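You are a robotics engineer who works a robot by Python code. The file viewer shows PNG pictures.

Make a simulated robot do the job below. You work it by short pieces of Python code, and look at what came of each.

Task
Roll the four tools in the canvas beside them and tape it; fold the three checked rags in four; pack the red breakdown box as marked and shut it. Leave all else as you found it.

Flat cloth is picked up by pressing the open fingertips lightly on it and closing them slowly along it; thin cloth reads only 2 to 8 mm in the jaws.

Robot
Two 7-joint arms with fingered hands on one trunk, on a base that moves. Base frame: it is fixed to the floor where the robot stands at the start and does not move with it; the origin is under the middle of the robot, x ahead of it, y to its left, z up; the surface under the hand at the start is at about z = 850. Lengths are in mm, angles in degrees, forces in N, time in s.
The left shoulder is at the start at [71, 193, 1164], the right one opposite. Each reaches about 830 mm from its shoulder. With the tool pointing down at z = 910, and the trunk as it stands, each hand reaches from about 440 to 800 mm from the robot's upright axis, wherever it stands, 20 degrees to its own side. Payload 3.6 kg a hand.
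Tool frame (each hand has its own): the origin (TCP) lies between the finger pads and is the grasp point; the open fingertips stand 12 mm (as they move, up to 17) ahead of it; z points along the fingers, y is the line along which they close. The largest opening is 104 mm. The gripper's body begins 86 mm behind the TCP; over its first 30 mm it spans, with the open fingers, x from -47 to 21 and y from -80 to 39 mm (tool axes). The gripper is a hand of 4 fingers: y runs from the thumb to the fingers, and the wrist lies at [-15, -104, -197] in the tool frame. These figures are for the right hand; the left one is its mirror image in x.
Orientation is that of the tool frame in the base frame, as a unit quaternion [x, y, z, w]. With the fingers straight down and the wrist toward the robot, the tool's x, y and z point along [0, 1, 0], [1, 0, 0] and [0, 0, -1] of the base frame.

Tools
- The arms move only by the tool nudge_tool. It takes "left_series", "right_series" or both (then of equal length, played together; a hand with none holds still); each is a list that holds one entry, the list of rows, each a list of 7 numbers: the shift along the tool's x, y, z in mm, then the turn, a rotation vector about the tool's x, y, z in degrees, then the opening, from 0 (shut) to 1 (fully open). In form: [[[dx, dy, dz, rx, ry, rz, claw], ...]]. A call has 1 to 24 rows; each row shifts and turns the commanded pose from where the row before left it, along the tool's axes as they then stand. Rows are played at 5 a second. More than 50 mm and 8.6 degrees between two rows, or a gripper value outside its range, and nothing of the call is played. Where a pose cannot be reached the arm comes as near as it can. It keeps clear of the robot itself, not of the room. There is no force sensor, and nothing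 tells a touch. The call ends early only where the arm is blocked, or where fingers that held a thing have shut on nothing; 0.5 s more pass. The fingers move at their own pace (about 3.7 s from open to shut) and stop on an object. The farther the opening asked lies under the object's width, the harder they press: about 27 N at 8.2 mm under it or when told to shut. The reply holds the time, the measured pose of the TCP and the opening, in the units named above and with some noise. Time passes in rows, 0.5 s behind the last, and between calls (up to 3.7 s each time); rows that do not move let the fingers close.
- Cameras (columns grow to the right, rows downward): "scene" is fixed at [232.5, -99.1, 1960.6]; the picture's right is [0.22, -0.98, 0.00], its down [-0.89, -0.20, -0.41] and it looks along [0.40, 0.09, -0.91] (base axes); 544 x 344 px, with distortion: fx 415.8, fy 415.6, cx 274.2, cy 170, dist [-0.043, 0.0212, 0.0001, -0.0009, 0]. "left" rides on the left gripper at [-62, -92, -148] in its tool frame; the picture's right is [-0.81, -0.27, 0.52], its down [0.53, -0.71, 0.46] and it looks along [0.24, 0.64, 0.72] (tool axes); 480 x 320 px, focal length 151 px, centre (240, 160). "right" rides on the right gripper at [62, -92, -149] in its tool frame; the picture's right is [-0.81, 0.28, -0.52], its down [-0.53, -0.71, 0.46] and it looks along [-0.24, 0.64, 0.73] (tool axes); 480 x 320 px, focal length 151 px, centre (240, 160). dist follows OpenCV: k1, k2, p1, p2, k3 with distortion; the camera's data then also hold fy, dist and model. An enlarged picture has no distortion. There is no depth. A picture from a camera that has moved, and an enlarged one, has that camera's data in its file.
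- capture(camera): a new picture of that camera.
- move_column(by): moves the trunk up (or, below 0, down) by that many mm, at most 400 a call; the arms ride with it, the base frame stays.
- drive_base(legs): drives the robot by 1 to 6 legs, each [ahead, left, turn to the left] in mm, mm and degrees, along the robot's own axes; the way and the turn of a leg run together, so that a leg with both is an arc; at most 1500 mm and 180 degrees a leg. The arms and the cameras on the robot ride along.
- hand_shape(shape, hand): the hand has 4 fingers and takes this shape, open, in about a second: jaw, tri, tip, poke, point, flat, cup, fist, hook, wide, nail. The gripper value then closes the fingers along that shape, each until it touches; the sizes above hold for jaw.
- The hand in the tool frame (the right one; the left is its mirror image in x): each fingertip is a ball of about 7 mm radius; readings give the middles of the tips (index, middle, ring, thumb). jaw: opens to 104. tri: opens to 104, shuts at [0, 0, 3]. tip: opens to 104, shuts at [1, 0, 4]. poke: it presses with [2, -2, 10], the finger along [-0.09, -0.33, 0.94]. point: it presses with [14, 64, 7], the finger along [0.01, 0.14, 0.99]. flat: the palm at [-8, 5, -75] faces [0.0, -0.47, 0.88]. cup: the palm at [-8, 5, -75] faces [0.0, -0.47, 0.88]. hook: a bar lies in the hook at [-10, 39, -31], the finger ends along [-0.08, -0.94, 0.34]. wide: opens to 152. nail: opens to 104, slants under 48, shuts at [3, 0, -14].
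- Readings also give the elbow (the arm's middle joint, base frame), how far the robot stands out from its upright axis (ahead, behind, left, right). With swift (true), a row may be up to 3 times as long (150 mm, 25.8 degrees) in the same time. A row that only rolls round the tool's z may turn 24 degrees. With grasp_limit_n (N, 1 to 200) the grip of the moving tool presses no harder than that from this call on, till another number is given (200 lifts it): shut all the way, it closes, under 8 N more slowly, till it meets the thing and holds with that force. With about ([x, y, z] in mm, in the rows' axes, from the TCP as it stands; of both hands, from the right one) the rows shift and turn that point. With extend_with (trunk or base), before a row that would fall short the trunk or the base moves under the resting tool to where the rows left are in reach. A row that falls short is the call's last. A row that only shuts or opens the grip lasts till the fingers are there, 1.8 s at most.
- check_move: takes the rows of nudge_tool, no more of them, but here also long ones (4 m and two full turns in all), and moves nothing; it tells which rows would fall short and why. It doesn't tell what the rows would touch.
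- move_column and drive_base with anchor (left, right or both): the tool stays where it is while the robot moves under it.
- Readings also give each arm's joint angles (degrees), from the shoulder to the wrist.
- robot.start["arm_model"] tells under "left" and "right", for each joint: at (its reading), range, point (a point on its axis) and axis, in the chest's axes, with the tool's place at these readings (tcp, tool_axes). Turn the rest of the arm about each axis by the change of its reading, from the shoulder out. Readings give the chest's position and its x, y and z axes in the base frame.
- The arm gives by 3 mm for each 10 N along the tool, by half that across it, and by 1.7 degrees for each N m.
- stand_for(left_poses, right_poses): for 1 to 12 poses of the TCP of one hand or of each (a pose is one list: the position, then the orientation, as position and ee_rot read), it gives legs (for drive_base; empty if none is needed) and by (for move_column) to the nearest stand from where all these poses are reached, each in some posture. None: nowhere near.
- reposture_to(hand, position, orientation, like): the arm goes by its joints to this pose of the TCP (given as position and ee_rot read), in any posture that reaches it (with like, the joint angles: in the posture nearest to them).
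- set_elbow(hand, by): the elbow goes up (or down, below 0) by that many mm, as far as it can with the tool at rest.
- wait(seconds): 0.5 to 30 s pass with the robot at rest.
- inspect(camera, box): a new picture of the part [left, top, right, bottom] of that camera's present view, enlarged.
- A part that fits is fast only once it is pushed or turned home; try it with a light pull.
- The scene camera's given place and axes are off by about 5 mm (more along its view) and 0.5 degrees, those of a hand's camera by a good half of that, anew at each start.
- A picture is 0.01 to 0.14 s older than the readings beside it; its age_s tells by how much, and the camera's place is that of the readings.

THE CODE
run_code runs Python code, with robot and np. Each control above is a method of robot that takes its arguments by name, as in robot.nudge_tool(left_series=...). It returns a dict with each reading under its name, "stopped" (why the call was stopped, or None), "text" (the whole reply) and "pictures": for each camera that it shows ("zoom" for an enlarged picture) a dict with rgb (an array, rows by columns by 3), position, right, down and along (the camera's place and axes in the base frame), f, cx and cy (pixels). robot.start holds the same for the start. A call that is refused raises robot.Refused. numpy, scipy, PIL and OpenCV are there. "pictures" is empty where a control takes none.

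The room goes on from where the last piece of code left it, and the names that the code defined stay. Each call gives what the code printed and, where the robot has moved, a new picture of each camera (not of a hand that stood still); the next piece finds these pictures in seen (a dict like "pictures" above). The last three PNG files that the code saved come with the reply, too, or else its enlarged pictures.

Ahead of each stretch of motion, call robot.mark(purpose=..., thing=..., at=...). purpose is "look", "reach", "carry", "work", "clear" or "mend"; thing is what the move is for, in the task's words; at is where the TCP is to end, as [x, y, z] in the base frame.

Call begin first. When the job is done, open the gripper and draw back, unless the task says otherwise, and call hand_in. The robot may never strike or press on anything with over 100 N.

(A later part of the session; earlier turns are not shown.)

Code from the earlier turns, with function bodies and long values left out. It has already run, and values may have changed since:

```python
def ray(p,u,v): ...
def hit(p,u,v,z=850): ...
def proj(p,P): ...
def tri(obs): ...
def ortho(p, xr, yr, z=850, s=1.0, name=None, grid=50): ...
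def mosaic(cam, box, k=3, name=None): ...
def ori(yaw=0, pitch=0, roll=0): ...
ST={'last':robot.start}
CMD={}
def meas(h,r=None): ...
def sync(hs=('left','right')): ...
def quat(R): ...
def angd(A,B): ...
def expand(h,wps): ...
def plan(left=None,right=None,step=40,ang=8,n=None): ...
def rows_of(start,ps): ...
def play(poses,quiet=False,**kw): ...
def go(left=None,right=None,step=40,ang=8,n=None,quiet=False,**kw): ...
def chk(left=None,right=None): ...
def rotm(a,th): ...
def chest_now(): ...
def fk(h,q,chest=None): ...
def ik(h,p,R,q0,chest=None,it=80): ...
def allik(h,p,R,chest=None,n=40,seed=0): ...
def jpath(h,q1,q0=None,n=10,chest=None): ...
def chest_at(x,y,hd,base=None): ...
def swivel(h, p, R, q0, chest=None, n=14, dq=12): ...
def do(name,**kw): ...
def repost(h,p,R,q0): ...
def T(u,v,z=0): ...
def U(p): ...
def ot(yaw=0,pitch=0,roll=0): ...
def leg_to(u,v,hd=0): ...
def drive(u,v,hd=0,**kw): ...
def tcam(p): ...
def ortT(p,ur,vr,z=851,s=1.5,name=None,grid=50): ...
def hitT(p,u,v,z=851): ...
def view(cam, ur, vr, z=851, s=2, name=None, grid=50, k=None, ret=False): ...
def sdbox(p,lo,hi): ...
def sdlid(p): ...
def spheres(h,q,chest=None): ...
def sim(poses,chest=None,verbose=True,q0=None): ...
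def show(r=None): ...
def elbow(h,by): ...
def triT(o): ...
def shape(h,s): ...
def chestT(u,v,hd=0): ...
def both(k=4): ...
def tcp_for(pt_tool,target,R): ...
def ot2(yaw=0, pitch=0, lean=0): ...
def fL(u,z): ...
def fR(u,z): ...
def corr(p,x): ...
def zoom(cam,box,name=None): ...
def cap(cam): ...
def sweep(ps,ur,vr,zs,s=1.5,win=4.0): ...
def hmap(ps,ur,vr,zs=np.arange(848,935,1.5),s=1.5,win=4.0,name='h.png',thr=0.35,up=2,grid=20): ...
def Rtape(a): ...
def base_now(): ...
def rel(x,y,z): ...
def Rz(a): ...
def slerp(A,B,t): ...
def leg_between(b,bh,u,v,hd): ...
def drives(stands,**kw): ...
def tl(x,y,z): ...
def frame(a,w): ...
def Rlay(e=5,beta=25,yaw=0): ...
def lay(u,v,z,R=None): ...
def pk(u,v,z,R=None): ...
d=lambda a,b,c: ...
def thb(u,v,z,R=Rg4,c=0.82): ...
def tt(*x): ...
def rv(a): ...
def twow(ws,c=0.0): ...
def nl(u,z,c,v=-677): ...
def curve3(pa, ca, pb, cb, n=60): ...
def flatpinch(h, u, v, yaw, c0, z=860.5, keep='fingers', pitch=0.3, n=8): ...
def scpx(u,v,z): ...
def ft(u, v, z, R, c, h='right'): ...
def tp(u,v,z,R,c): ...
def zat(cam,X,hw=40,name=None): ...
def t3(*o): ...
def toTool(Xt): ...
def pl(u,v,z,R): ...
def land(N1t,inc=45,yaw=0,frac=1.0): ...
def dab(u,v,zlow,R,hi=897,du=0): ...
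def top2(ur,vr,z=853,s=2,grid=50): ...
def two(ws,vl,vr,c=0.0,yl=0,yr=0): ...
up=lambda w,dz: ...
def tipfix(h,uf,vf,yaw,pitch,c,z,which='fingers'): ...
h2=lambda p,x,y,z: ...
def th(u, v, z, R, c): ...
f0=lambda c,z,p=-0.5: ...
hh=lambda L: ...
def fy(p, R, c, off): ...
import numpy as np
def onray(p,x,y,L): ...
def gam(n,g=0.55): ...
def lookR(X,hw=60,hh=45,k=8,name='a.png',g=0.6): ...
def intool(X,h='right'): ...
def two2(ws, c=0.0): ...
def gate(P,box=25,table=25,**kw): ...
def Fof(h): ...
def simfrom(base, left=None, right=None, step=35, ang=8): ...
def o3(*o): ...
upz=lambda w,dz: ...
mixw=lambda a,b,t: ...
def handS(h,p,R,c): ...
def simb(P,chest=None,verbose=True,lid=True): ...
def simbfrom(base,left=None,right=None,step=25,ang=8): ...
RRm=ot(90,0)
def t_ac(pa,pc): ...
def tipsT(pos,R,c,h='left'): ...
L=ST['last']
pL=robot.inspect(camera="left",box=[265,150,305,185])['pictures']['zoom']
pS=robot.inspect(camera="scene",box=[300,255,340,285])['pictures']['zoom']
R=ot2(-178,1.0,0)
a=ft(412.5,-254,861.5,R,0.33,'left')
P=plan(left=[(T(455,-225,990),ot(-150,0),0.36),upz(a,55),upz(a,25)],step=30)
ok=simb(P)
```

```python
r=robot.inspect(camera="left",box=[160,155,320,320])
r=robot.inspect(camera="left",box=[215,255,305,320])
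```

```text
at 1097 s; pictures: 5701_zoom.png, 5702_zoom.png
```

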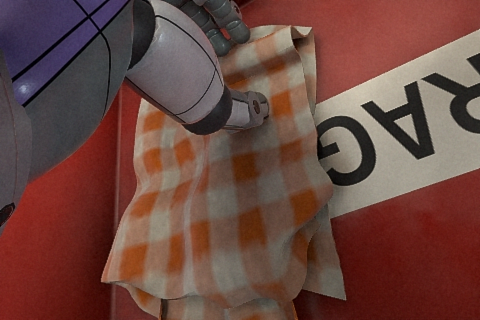

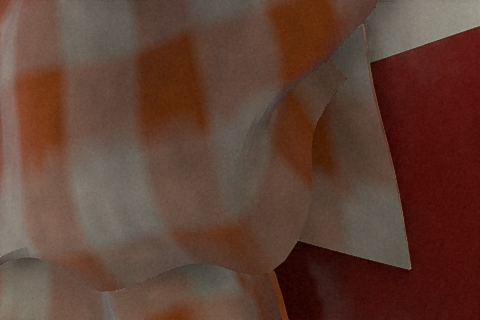

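```python
robot.mark(purpose="work",thing="orange checked rag",at=[float(x) for x in ft(412.5,-254,861.7,R,0.6,'left')[0]])
a=ft(412.5,-254,861.7,R,0.33,'left')
W=[upz(a,8),a]+[ft(412.5,-254,861.7,R,c,'left') for c in (0.37,0.41,0.45,0.49)]
P=plan(left=W,step=12)
if simb(P): play(P,quiet=True)
show()
print(ST['last']['left_fingertips'])
r=robot.inspect(camera="left",box=[160,155,320,320])
r=robot.inspect(camera="scene",box=[295,215,395,305])
```

```text
left rows 7 fail None {'front': (22, 'pip', 0), 'div': (54, 'thbase', 6)} q [ 101.   32.  -86.   99.  111. -100. -108.] elb [ 417.   -7. 1083.]
arm-arm 187 OK
left uv [ 442.9  -250.65  868.  ] err [-2.03 -0.28  3.37] 0.3 w 54.0 q [ 101   32  -86  100  111 -100 -108] elb [ 415.74   -6.24 1083.  ]
right uv [ 505.58 -495.57 1160.1 ] err [-1.6   0.14  0.5 ] 0.2 w 7.6 q [135  56 -75 100 128 -86 -36] elb [ 329.96 -774.04 1226.  ]
t 1098.4 base [  76.85 -334.45] 0.0 chest [ 126.88 -336.66 1173.1 ] stopped None
[[-5.9, 35.3, 4.6], [11.0, 34.2, 3.5], [27.6, 33.5, -0.5], [0.3, -35.5, 3.1]]
at 1099 s; pictures: scene, left, 5704_zoom.png, 5705_zoom.png
```

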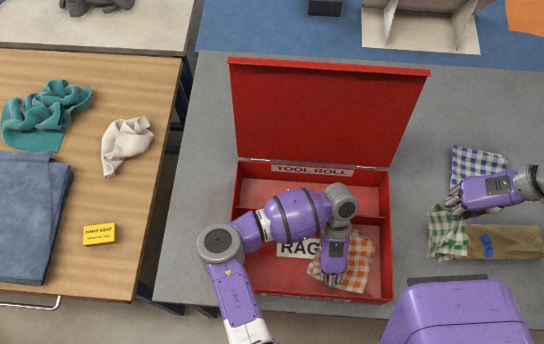

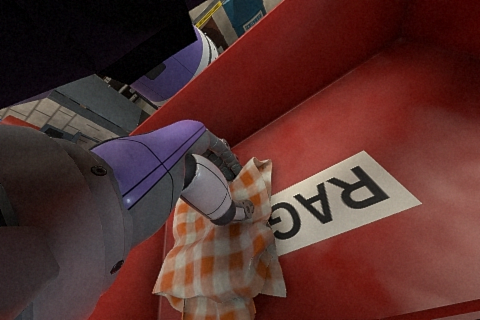

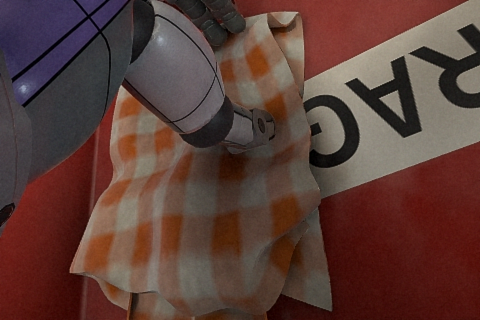

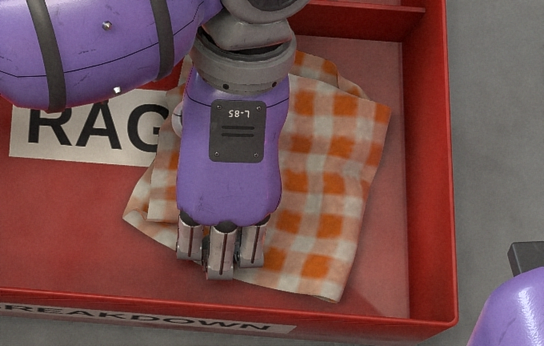

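```python
r=robot.inspect(camera="left",box=[215,150,295,235])
r=robot.inspect(camera="right",box=[150,60,230,140])
print(tipsT(np.array(ST['last']['left_position']),R,0.51).round(1))
```

```text
[[ 409.1 -245.8  865.1]
 [ 409.7 -262.8  864.6]
 [ 409.4 -279.3  868.6]
 [ 477.3 -249.4  864.9]]
at 1099 s; pictures: 5707_zoom.png, 5708_zoom.png
```

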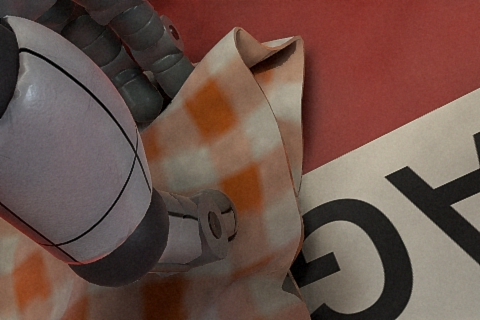

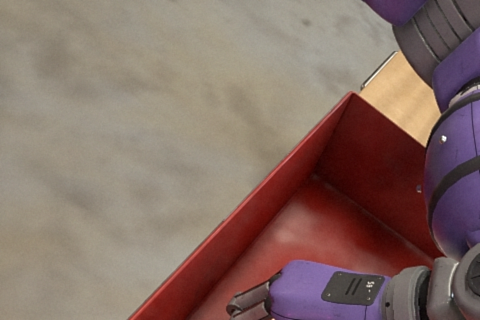

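```python
W=[ft(413,-254,862,R,c,'left') for c in (0.53,0.57,0.61,0.65)]
P=plan(left=W,step=12)
if simb(P): play(P,quiet=True)
show()
print(ST['last']['left_fingertips'])
r=robot.inspect(camera="left",box=[160,145,320,320])
r=robot.inspect(camera="scene",box=[295,215,395,305])
```

```text
left rows 4 fail None {'front': (27, 'pip', 0), 'div': (46, 'thbase', 3)} q [ 101.   31.  -86.   96.  110. -101. -110.] elb [ 418.  -11. 1083.]
arm-arm 199 OK
left uv [ 452.74 -249.81  867.  ] err [-1.01  0.27  2.21] 0.2 w 73.7 q [ 101   31  -85   97  110 -101 -109] elb [ 417.27   -9.5  1083.  ]
right uv [ 506.09 -495.55 1160.  ] err [-1.09  0.16  0.4 ] 0.2 w 7.6 q [135  56 -75 100 128 -86 -36] elb [ 329.96 -774.04 1226.  ]
t 1100.7 base [  76.85 -334.45] 0.0 chest [ 127.48 -336.75 1173.1 ] stopped None
[[-6.4, 40.2, 3.6], [10.7, 42.4, 3.7], [27.5, 40.8, -0.3], [0.1, -48.6, 3.6]]
at 1101 s; pictures: scene, left, 5710_zoom.png, 5711_zoom.png
```

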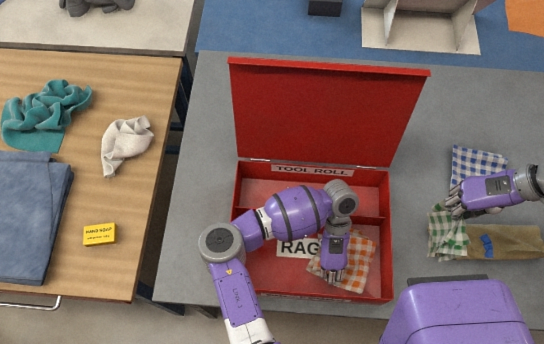

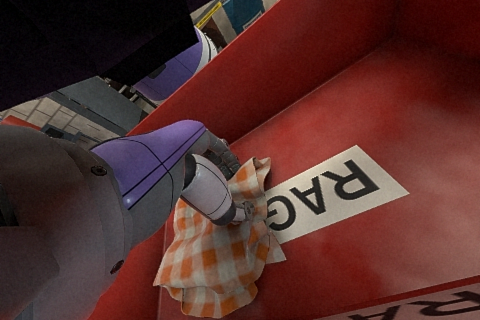

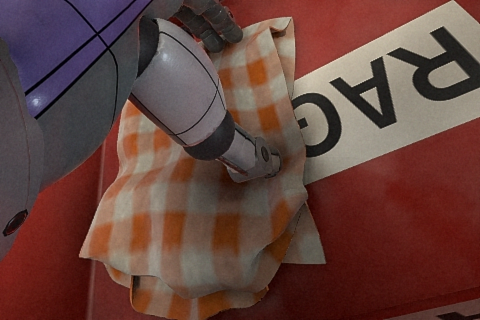

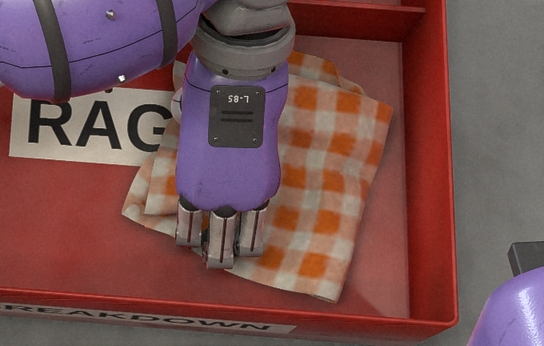

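```python
r=robot.inspect(camera="left",box=[215,150,300,240])
r=robot.inspect(camera="left",box=[205,205,305,320])
r=robot.inspect(camera="scene",box=[298,222,348,282])
```

```text
at 1102 s; pictures: 5713_zoom.png, 5714_zoom.png, 5715_zoom.png
```

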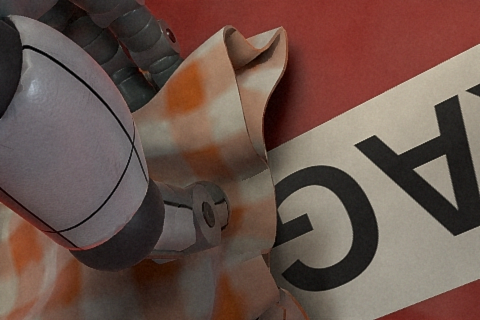

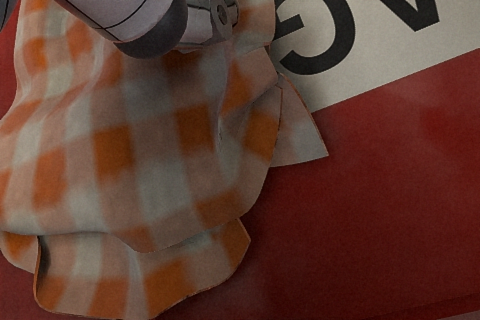

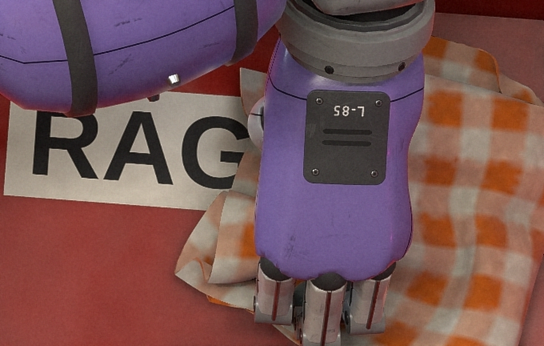

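```python
b=ft(413,-254,862,R,0.65,'left')
robot.mark(purpose="clear",thing="orange checked rag",at=[float(x) for x in upz(b,45)[0]])
P=plan(left=[upz(b,12),upz(b,45)],step=20)
if simb(P): play(P,quiet=True)
show()
pL=robot.inspect(camera="left",box=[150,150,320,320])['pictures']['zoom']
pS=robot.inspect(camera="scene",box=[295,215,395,305])['pictures']['zoom']
```

```text
left rows 3 fail None {'front': (29, 'pip', 2), 'div': (51, 'thbase', 0)} q [ 105.   31.  -83.   99.  115. -104. -106.] elb [ 422.   -8. 1102.]
arm-arm 175 OK
left uv [ 452.89 -249.43  909.7 ] err [-0.85  0.65 -0.09] 0.2 w 64.3 q [ 106   32  -84   99  115 -104 -106] elb [ 421.82   -6.15 1104.  ]
right uv [ 506.19 -495.56 1160.  ] err [-0.99  0.15  0.4 ] 0.1 w 7.6 q [135  56 -75 100 128 -86 -36] elb [ 329.96 -774.04 1225.  ]
t 1103.0 base [  76.85 -334.45] 0.0 chest [ 127.69 -336.68 1172.7 ] stopped None
at 1103 s; pictures: scene, left, 5717_zoom.png, 5718_zoom.png
```

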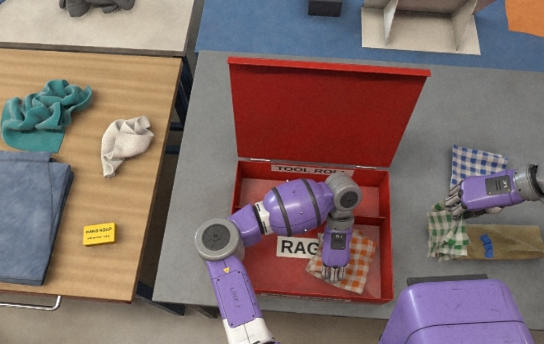

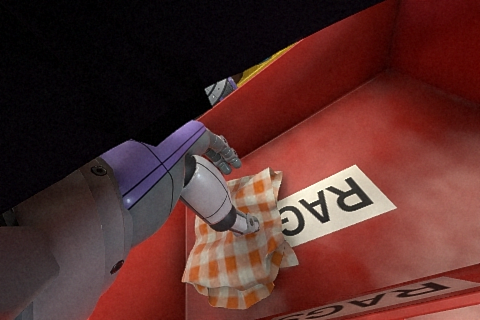

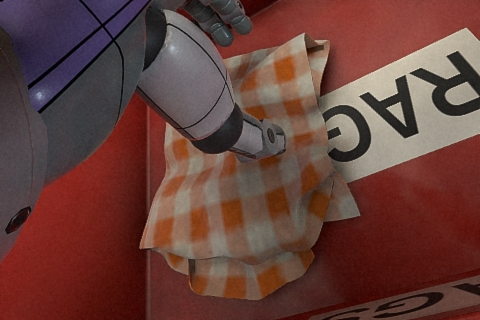

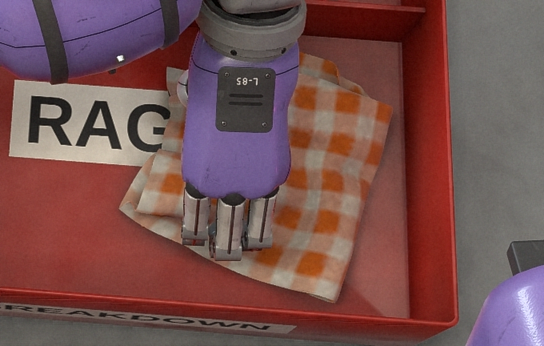

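```python
m=mosaic('left',[175,160,310,320],k=7,name='a.png'); gam('a.png',0.65)
```

```text
at 1103 s; pictures: a.png
```

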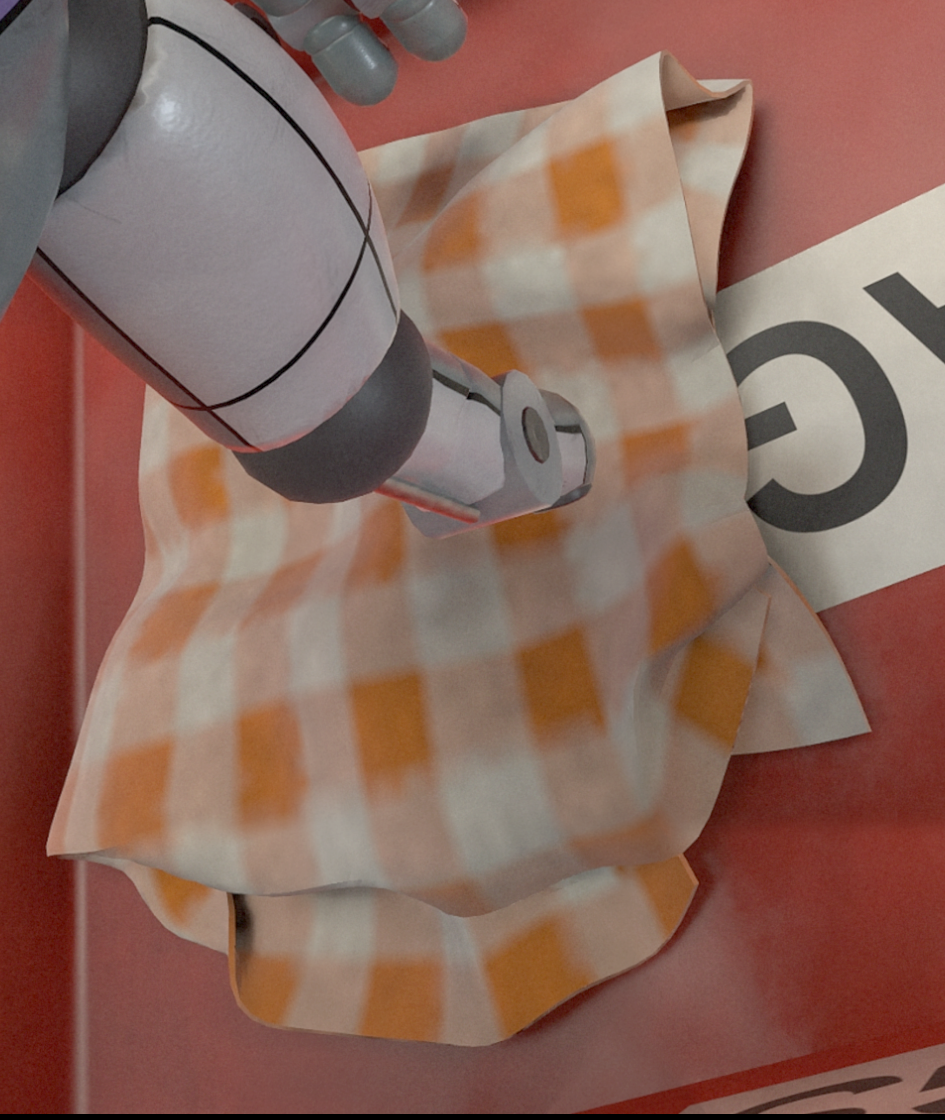

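```python
pc=robot.capture(camera="left")['pictures']['left']
for nm,(x,y),z in [('L1',(870,730),855),('L3',(697,880),859),('L4',(770,595),859),('L4bend',(690,850),870),('farR',(50,850),866),('L3far',(480,1045),860),('tent',(662,52),885),('nearL',(752,80),866)]:
    print(nm,np.round(hitT(pc,175+x/7,160+y/7,z),1))
view('left',(370,590),(-410,-170),z=864,s=4,name='a.png',grid=50,k=6); gam('a.png',0.7)
```

```text
L1 [ 536.7 -232.6  855. ]
L3 [ 547.1 -265.8  859. ]
L4 [ 515.9 -238.4  859. ]
L4bend [ 543.6 -261.   870. ]
farR [ 511.8 -397.4  866. ]
L3far [ 557.8 -308.9  860. ]
tent [ 429.5 -211.2  885. ]
nearL [ 433.3 -200.3  866. ]
at 1103 s; pictures: a.png
```

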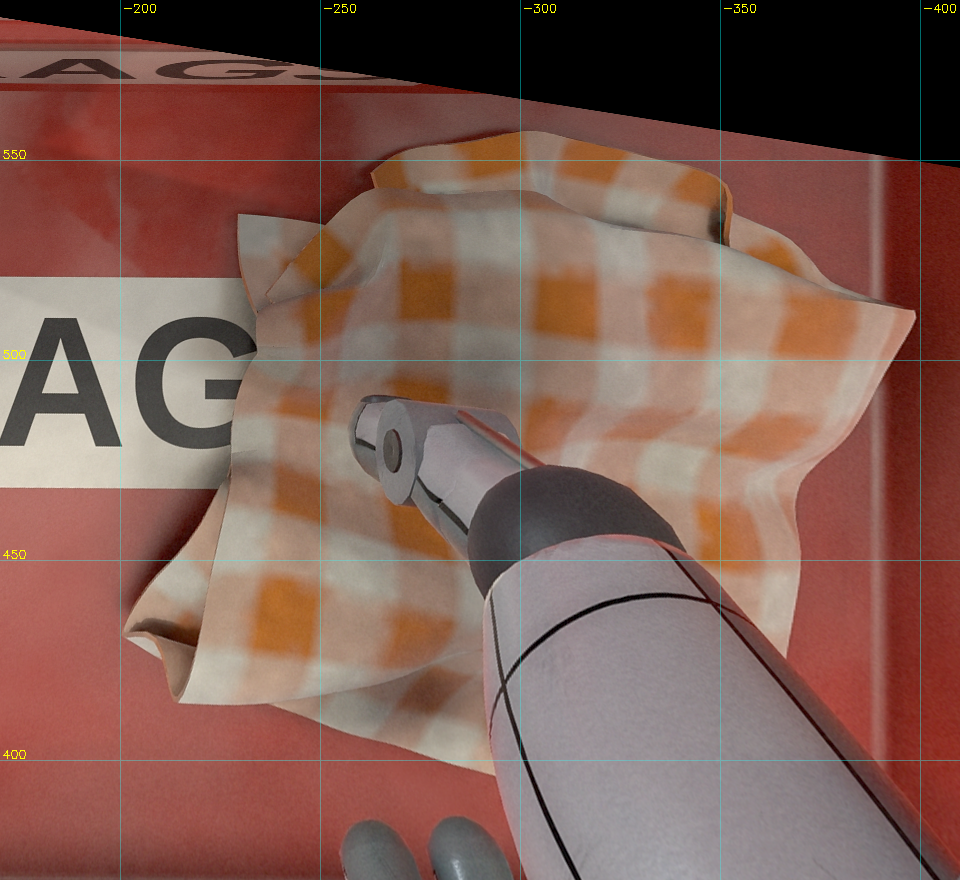

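```python
pr,Rr,cr=CMD['right']
robot.mark(purpose="carry",thing="green checked rag",at=[float(x) for x in T(464,-250,1150)])
Lw=[(T(455,-228,1000),ot(-150,0),0.5),(T(462,-110,1060),ot(-110,0),0.4),(T(455,20,1090),ot(-90,0),0.3),(T(450,110,1090),ot(-85,0),0.3)]
Rw=[(pr,Rr,0.0),(T(495,-470,1162),Rr,0.0),(T(475,-360,1160),Rr,0.0),(T(464,-250,1150),Rr,0.0)]
P=plan(left=Lw,right=Rw,step=28)
ok=simb(P)
print(ok)
```

```text
left rows 18 fail None {'front': (30, 'pip', 0)} q [ 121.   87.  -69.   82.  126. -108.  -75.] elb [ 193.  165. 1176.]
right rows 18 fail None {} q [140.  23. -81. 103. 118. -65.  -7.] elb [ 419. -629. 1276.]
arm-arm 182 OK
True
at 1103 s; pictures: none, as the robot has not moved
```

```python
play(P,quiet=True); show()
r=robot.inspect(camera="scene",box=[255,205,395,305])
m=mosaic('left',[170,40,400,260],k=4,name='a.png'); gam('a.png',0.75)
view('scene',(340,600),(-420,0),z=866,s=2.5,name='b.png',grid=50,k=5)
```

```text
left uv [ 448.8   110.03 1089.6 ] err [-1.2   0.03 -0.4 ] 0.1 w 30.0 q [ 117   87  -65   82  126 -108  -75] elb [ 191.86  165.17 1175.  ]
right uv [ 463.11 -250.06 1149.6 ] err [-0.89 -0.06 -0.4 ] 0.2 w 7.6 q [140  23 -81 103 117 -65  -6] elb [ 418.7  -628.68 1276.  ]
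t 1107.2 base [  76.84 -334.55] 0.0 chest [ 127.7  -337.29 1173.  ] stopped None
at 1110 s; pictures: scene, right, left, a.png, b.png
```

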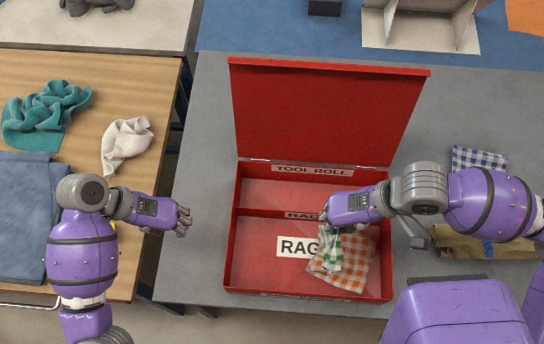

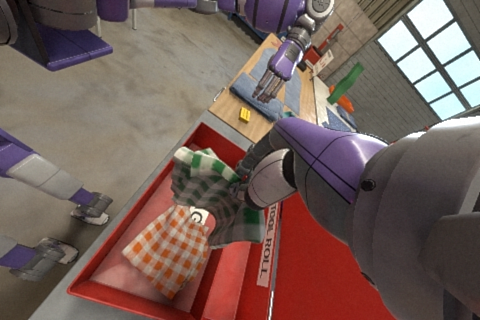

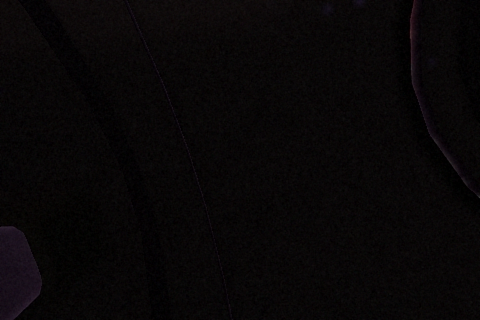

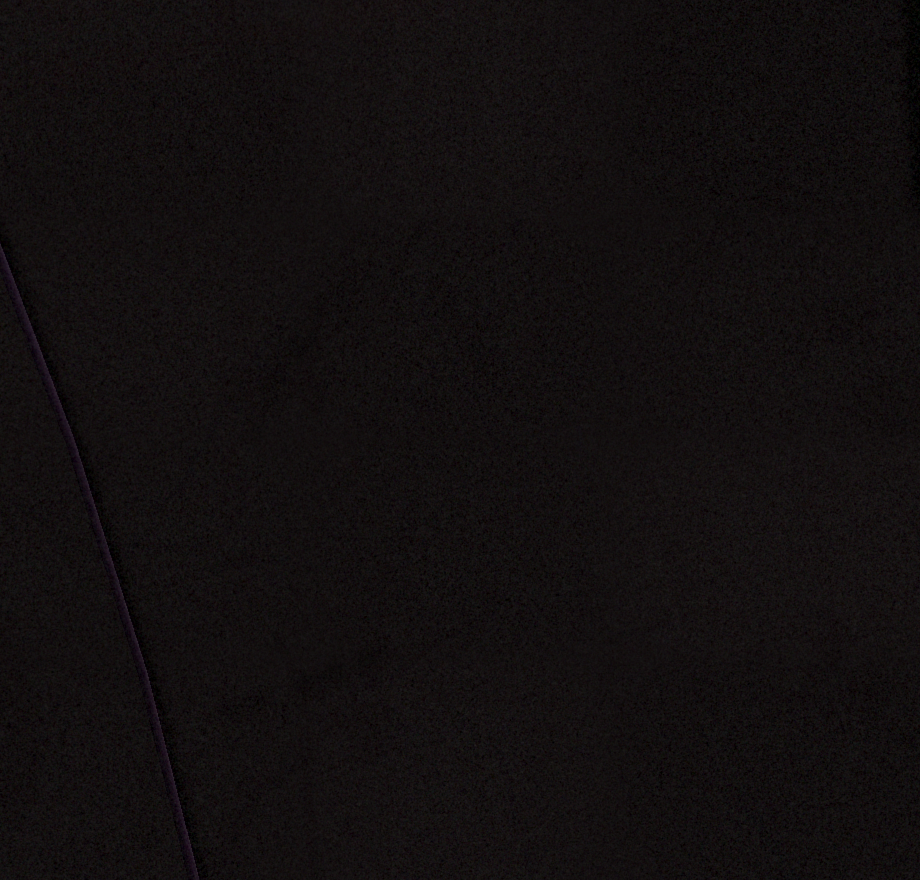

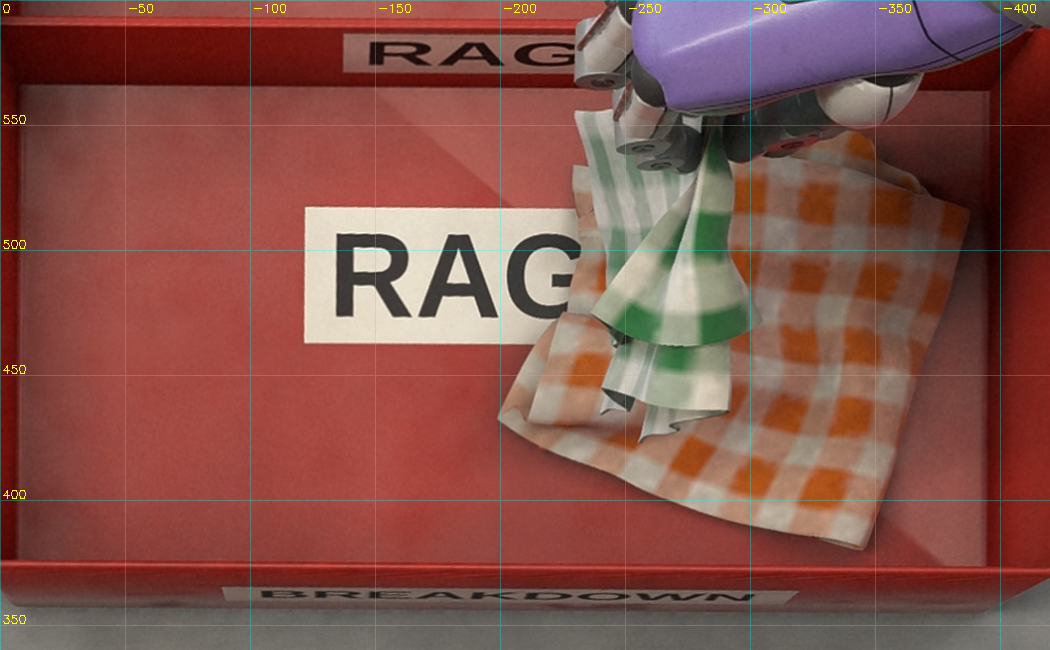

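```python
pA=robot.inspect(camera="right",box=[160,135,290,255])['pictures']['zoom']
pB=robot.inspect(camera="scene",box=[305,215,365,280])['pictures']['zoom']
```

```text
at 1110 s; pictures: 5770_zoom.png, 5771_zoom.png
```

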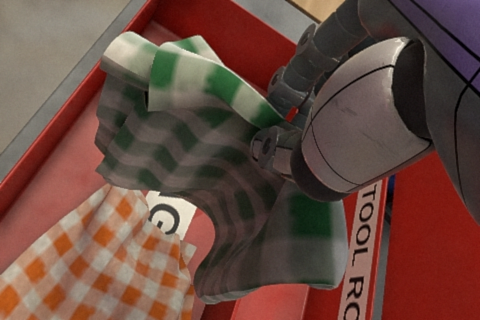

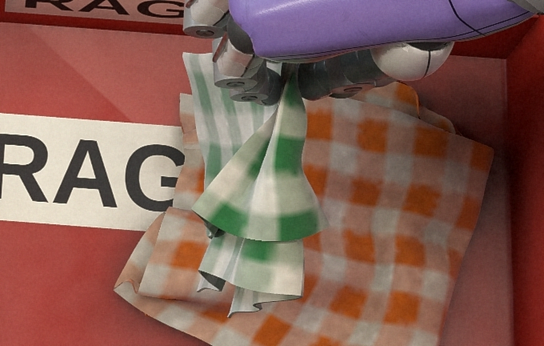

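```python
Rr=RRm
robot.mark(purpose="carry",thing="green checked rag",at=[float(x) for x in T(464,-76,876)])
W=[(T(466,-262,1075),Rr,0),(T(466,-250,1038),Rr,0),(T(466,-205,1021),Rr,0),(T(466,-160,995),Rr,0),(T(466,-120,957),Rr,0),(T(466,-92,912),Rr,0),(T(466,-76,876),Rr,0)]
P=plan(right=W,step=20); print(simb(P))
P=plan(right=W[:4],step=18)
if simb(P): play(P,quiet=True)
show()
pA=robot.inspect(camera="right",box=[130,120,290,270])['pictures']['zoom']
pB=robot.inspect(camera="scene",box=[275,205,385,300])['pictures']['zoom']
```

```text
right rows 20 fail None {'front': (51, 'cam', 19), 'left': (26, 'pip', 19), 'div': (57, 'fing', 19)} q [ 115.   -8. -103.   81.   89.  -40.   -1.] elb [ 449. -461. 1138.]
arm-arm 176 OK
True
right rows 14 fail None {} q [127.   9. -94. 100.  98. -49.   0.] elb [ 453. -552. 1209.]
arm-arm 194 OK
left uv [ 448.87  110.52 1089.5 ] err [-1.13  0.52 -0.5 ] 0.2 w 30.0 q [ 117   87  -65   82  126 -108  -75] elb [ 192.01  166.16 1174.  ]
right uv [ 465.18 -160.16  994.3 ] err [-0.82 -0.16 -0.7 ] 0.1 w 7.6 q [127   9 -94 100  98 -49   0] elb [ 453.55 -552.03 1210.  ]
t 1112.8 base [  76.85 -334.45] 0.0 chest [ 127.69 -336.68 1172.8 ] stopped None
at 1114 s; pictures: scene, right, 5773_zoom.png, 5774_zoom.png
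```

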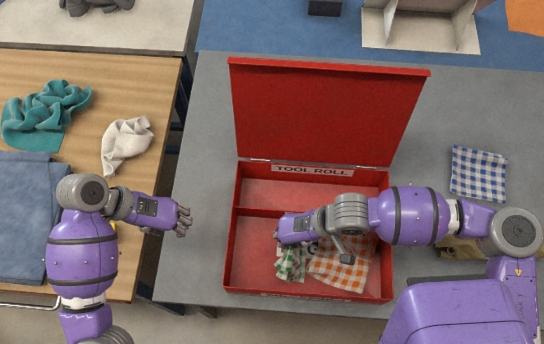

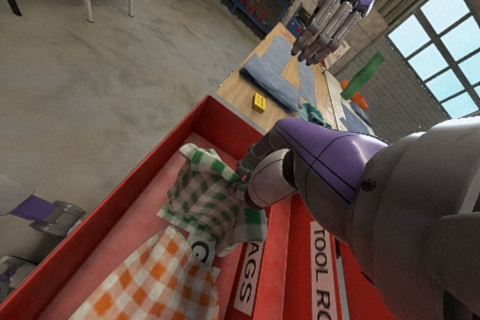

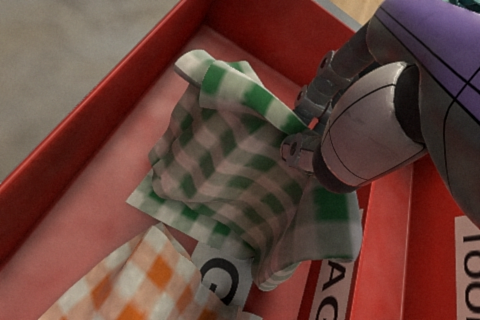

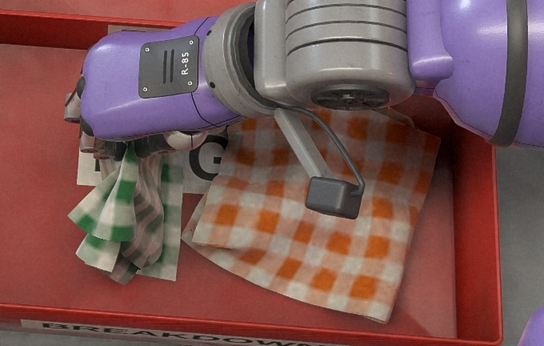

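```python
W=[(T(466,-150,985),ot(90,-14),0),(T(466,-132,965),ot(90,-24),0),(T(466,-115,940),ot(90,-24),0)]
P=plan(right=W+[(T(466,-95,908),ot(90,-16),0),(T(466,-74,876),ot(90,-2),0)],step=14,ang=6); print(simb(P))
P=plan(right=W,step=14,ang=6)
if simb(P): play(P,quiet=True)
show()
pA=robot.inspect(camera="right",box=[110,120,290,290])['pictures']['zoom']
pB=robot.inspect(camera="scene",box=[255,205,375,300])['pictures']['zoom']
```

```text
right rows 14 fail None {'front': (53, 'cam', 13), 'left': (23, 'pip', 13), 'div': (57, 'fing', 13)} q [ 117.  -10. -105.   79.   92.  -41.   -2.] elb [ 447. -450. 1147.]
arm-arm 144 OK
True
right rows 8 fail None {'left': (46, 'fing', 7)} q [ 128.  -17. -101.   71.  104.  -67.   -5.] elb [ 432. -412. 1206.]
arm-arm 144 OK
left uv [ 448.77  110.54 1089.5 ] err [-1.23  0.54 -0.5 ] 0.2 w 30.0 q [ 117   87  -66   83  126 -108  -75] elb [ 191.86  165.17 1176.  ]
right uv [ 464.86 -114.8   939.5 ] err [-1.14  0.2  -0.5 ] 0.3 w 7.3 q [121 -16 -93  71  94 -74  -3] elb [ 435.72 -415.83 1176.  ]
t 1115.6 base [  76.85 -334.45] 0.0 chest [ 127.39 -336.63 1174.3 ] stopped None
at 1116 s; pictures: scene, right, 5777_zoom.png, 5778_zoom.png
```

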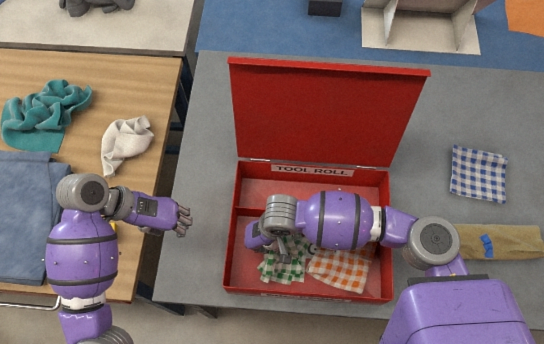

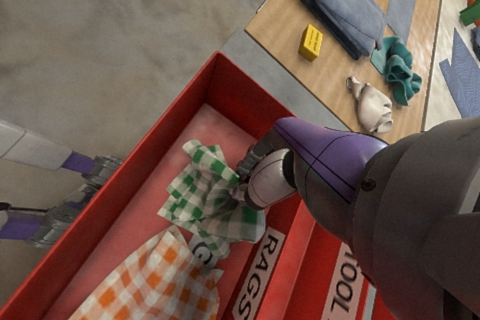

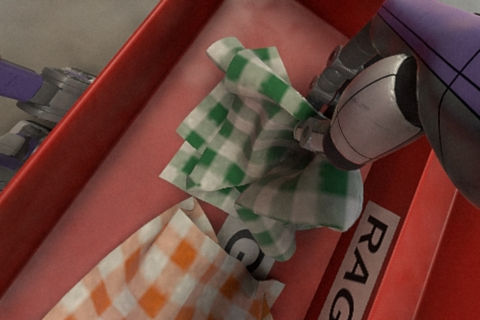

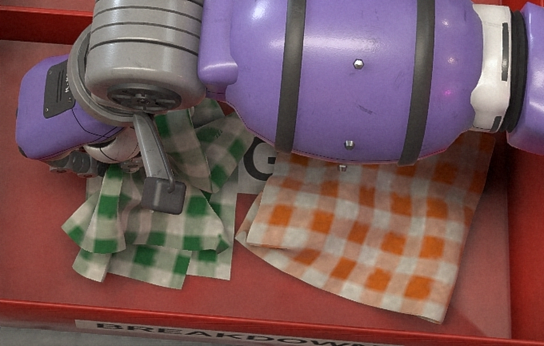

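```python
robot.mark(purpose="mend",thing="green checked rag",at=[float(x) for x in T(460,-292,1050)])
W=[(T(464,-135,985),ot(90,-14),0),(T(462,-165,1035),ot(90,-4),0),(T(461,-215,1066),ot(90,0),0),(T(460,-280,1066),ot(90,0),0),(T(460,-295,1052),ot(90,0),0)]
W2=[(T(460,-283,1036),ot(90,-3),0),(T(460,-243,1017),ot(90,-8),0),(T(460,-198,985),ot(90,-14),0),(T(460,-158,948),ot(90,-18),0),(T(460,-120,910),ot(90,-18),0),(T(460,-90,880),ot(90,-15),0)]
P=plan(right=W+W2,step=20,ang=6); print(simb(P))
P=plan(right=W,step=22,ang=6)
if simb(P): play(P,quiet=True)
show()
pA=robot.inspect(camera="right",box=[130,120,290,280])['pictures']['zoom']
pB=robot.inspect(camera="scene",box=[275,205,385,300])['pictures']['zoom']
```

```text
right rows 31 fail None {'left': (24, 'mcp', 30)} q [112. -14. -95.  74.  85. -63.  -2.] elb [ 437. -425. 1127.]
arm-arm 153 OK
True
right rows 13 fail None {} q [120.  32. -75. 117. 101. -67.  -5.] elb [ 421. -675. 1178.]
arm-arm 153 OK
left uv [ 448.76  110.44 1089.4 ] err [-1.24  0.44 -0.6 ] 0.2 w 30.0 q [ 117   87  -66   83  126 -108  -75] elb [ 191.86  165.17 1176.  ]
right uv [ 458.62 -294.49 1052.1 ] err [-1.38  0.51  0.1 ] 0.3 w 7.1 q [119  32 -75 117 101 -67  -5] elb [ 420.87 -674.52 1178.  ]
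t 1118.9 base [  76.85 -334.45] 0.0 chest [ 127.38 -336.73 1174.5 ] stopped None
at 1120 s; pictures: scene, right, 5781_zoom.png, 5782_zoom.png
```

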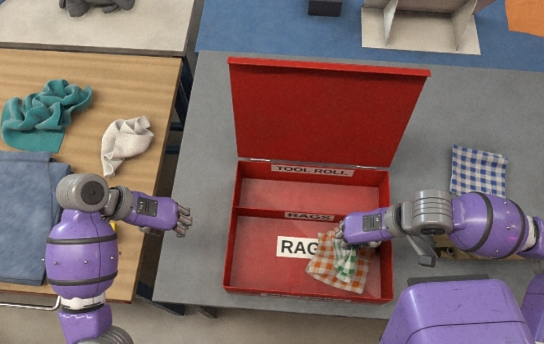

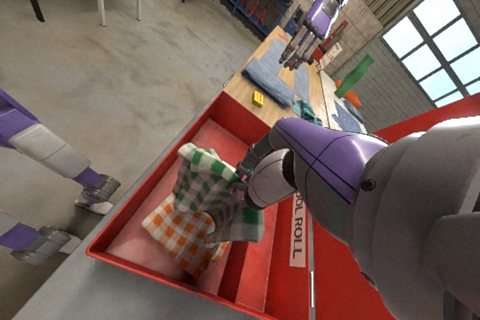

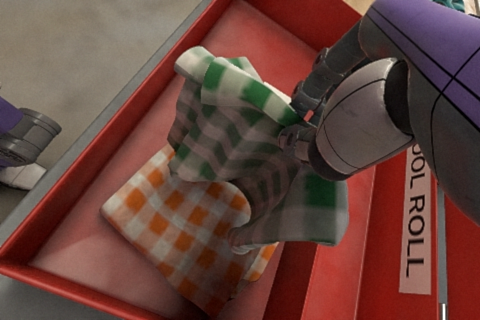

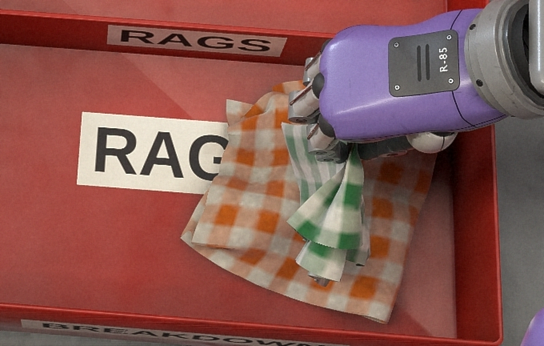

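```python
robot.mark(purpose="carry",thing="green checked rag",at=[float(x) for x in T(460,-90,880)])
P=plan(right=W2[:4],step=16,ang=6)
if simb(P): play(P,quiet=True)
show()
pA=robot.inspect(camera="right",box=[110,120,290,290])['pictures']['zoom']
pB=robot.inspect(camera="scene",box=[265,205,385,300])['pictures']['zoom']
```

```text
right rows 13 fail None {} q [119.  -3. -90.  89.  90. -71.   2.] elb [ 454. -485. 1169.]
arm-arm 191 OK
left uv [ 448.73  110.24 1089.5 ] err [-1.27  0.24 -0.5 ] 0.1 w 30.0 q [ 117   87  -66   83  126 -108  -75] elb [ 190.87  165.32 1176.  ]
right uv [ 458.61 -157.45  948.1 ] err [-1.39  0.55  0.1 ] 0.1 w 7.1 q [119  -3 -90  89  90 -71   2] elb [ 453.53 -485.28 1167.  ]
t 1123.2 base [  76.85 -334.45] 0.0 chest [ 127.29 -336.62 1174.9 ] stopped None
at 1123 s; pictures: scene, right, 5785_zoom.png, 5786_zoom.png
```

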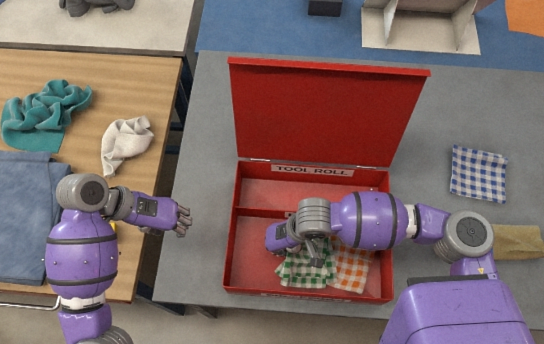

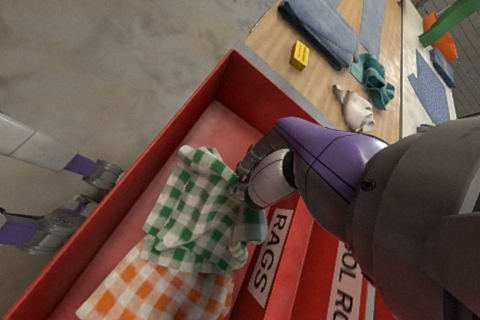

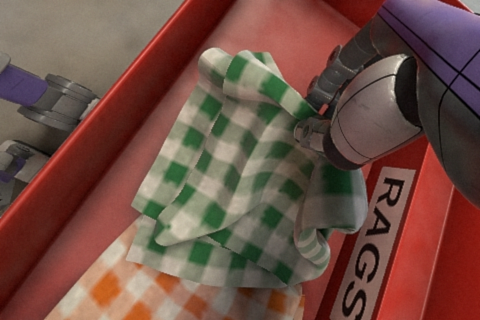

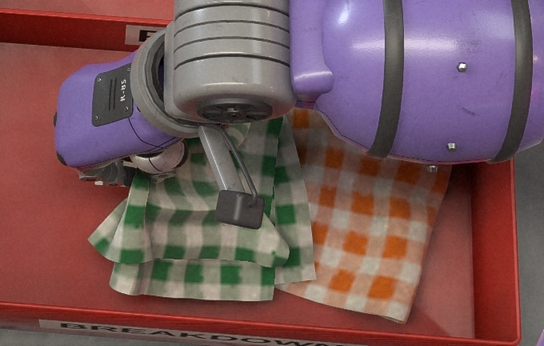

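```python
P=plan(right=[W2[4],(T(460,-100,892),ot(90,-17),0),(T(460,-84,880),ot(90,-14),0)],step=14,ang=6)
if simb(P): play(P,quiet=True)
show()
pA=robot.inspect(camera="right",box=[110,120,300,310])['pictures']['zoom']
pB=robot.inspect(camera="scene",box=[235,205,385,300])['pictures']['zoom']
```

```text
right rows 8 fail None {'left': (19, 'mcp', 7)} q [111. -15. -94.  73.  84. -62.  -2.] elb [ 436. -423. 1123.]
arm-arm 163 OK
left uv [ 448.73  110.24 1089.5 ] err [-1.27  0.24 -0.5 ] 0.2 w 30.0 q [ 117   87  -66   83  126 -108  -75] elb [ 191.86  165.17 1175.  ]
right uv [459.37 -83.53 879.7 ] err [-0.63  0.47 -0.3 ] 0.3 w 7.1 q [109 -15 -92  73  82 -64  -2] elb [ 434.52 -423.74 1114.  ]
t 1125.3 base [  76.85 -334.45] 0.0 chest [ 127.59 -336.66 1173.1 ] stopped None
at 1125 s; pictures: scene, right, 5789_zoom.png, 5790_zoom.png
```

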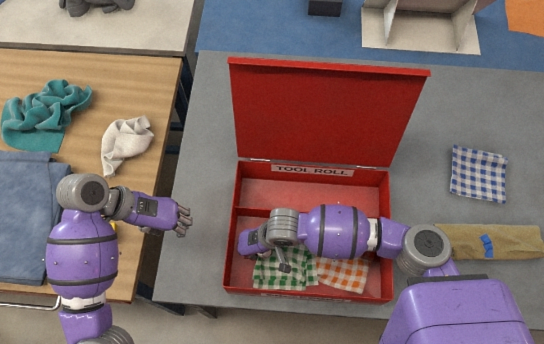

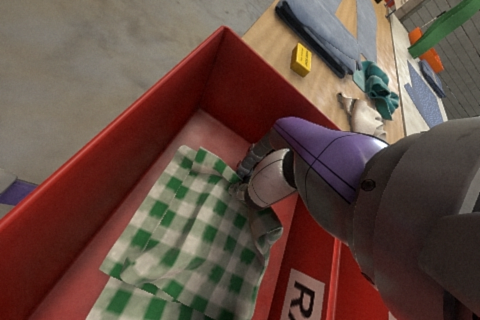

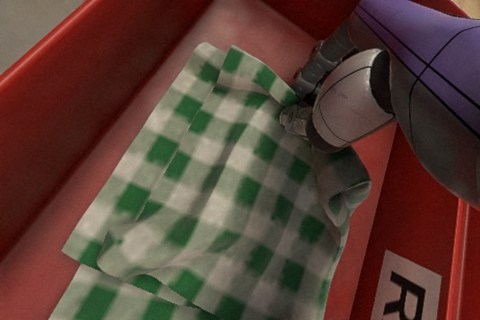

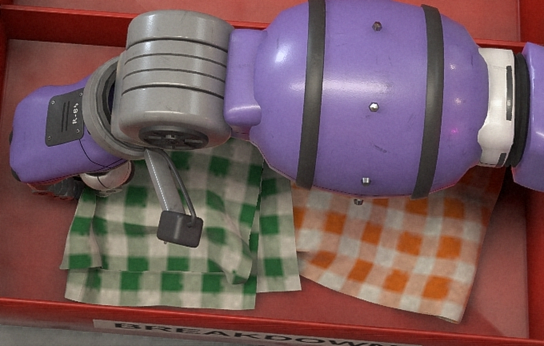

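```python
robot.mark(purpose="clear",thing="green checked rag",at=[float(x) for x in T(470,-110,1010)])
W=[(T(460,-82,877),ot(90,-9),0.12),(T(460,-78,878),ot(90,-5),0.24),(T(460,-74,888),ot(90,-2),0.24),(T(460,-73,905),ot(90,0),0.24),(T(462,-85,950),ot(90,0),0.24),(T(475,-130,1030),ot(90,0),0.24)]
P=plan(right=W,step=25,ang=6)
if simb(P): play(P,quiet=True)
show()
pA=robot.inspect(camera="right",box=[130,130,300,290])['pictures']['zoom']
pB=robot.inspect(camera="scene",box=[235,205,385,300])['pictures']['zoom']
```

```text
right rows 10 fail None {'front': (55, 'cam', 1), 'left': (15, 'pip', 2)} q [118.   2. -78.  92.  90. -65.  -1.] elb [ 457. -515. 1166.]
arm-arm 148 OK
left uv [ 448.62  110.15 1089.6 ] err [-1.38  0.15 -0.4 ] 0.2 w 30.0 q [ 118   87  -66   82  126 -108  -75] elb [ 191.86  165.17 1174.  ]
right uv [ 473.3  -129.23 1030.2 ] err [-1.7   0.77  0.2 ] 0.2 w 24.1 q [120   3 -80  92  92 -63   0] elb [ 456.81 -517.12 1177.  ]
t 1127.7 base [  76.85 -334.45] 0.0 chest [ 127.68 -336.78 1172.4 ] stopped None
at 1128 s; pictures: scene, right, 5793_zoom.png, 5794_zoom.png
```

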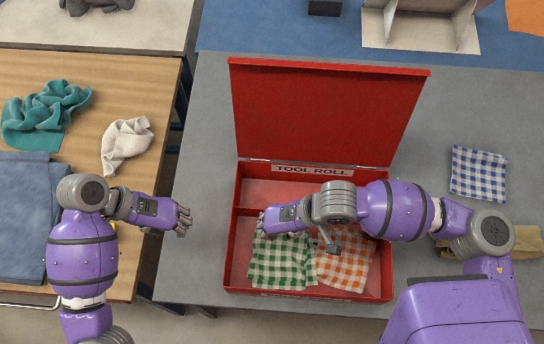

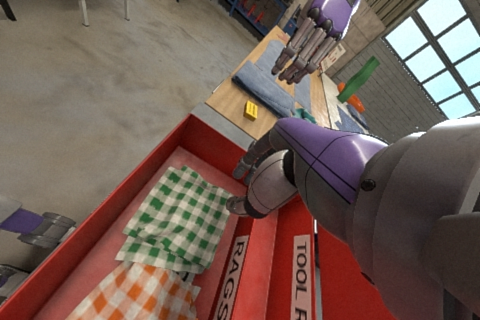

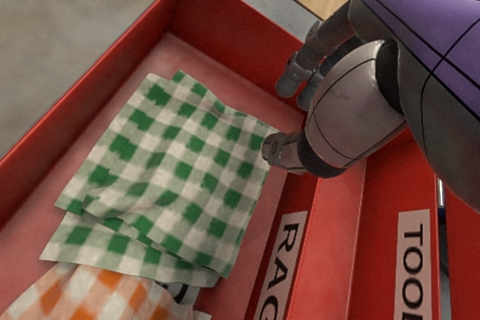

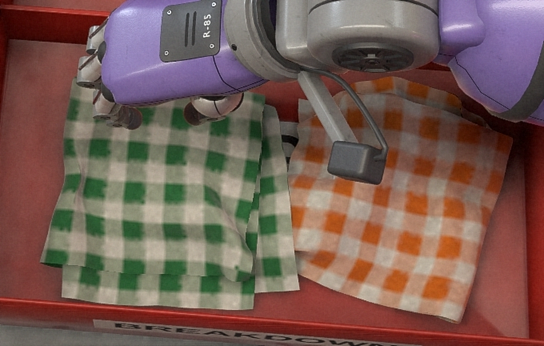

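```python
view('right',(355,575),(-290,-30),z=860,s=4,name='a.png',grid=50,k=6); gam('a.png',0.75)
view('scene',(355,575),(-290,-30),z=860,s=4,name='b.png',grid=50,k=6)
```

```text
at 1128 s; pictures: a.png, b.png
```

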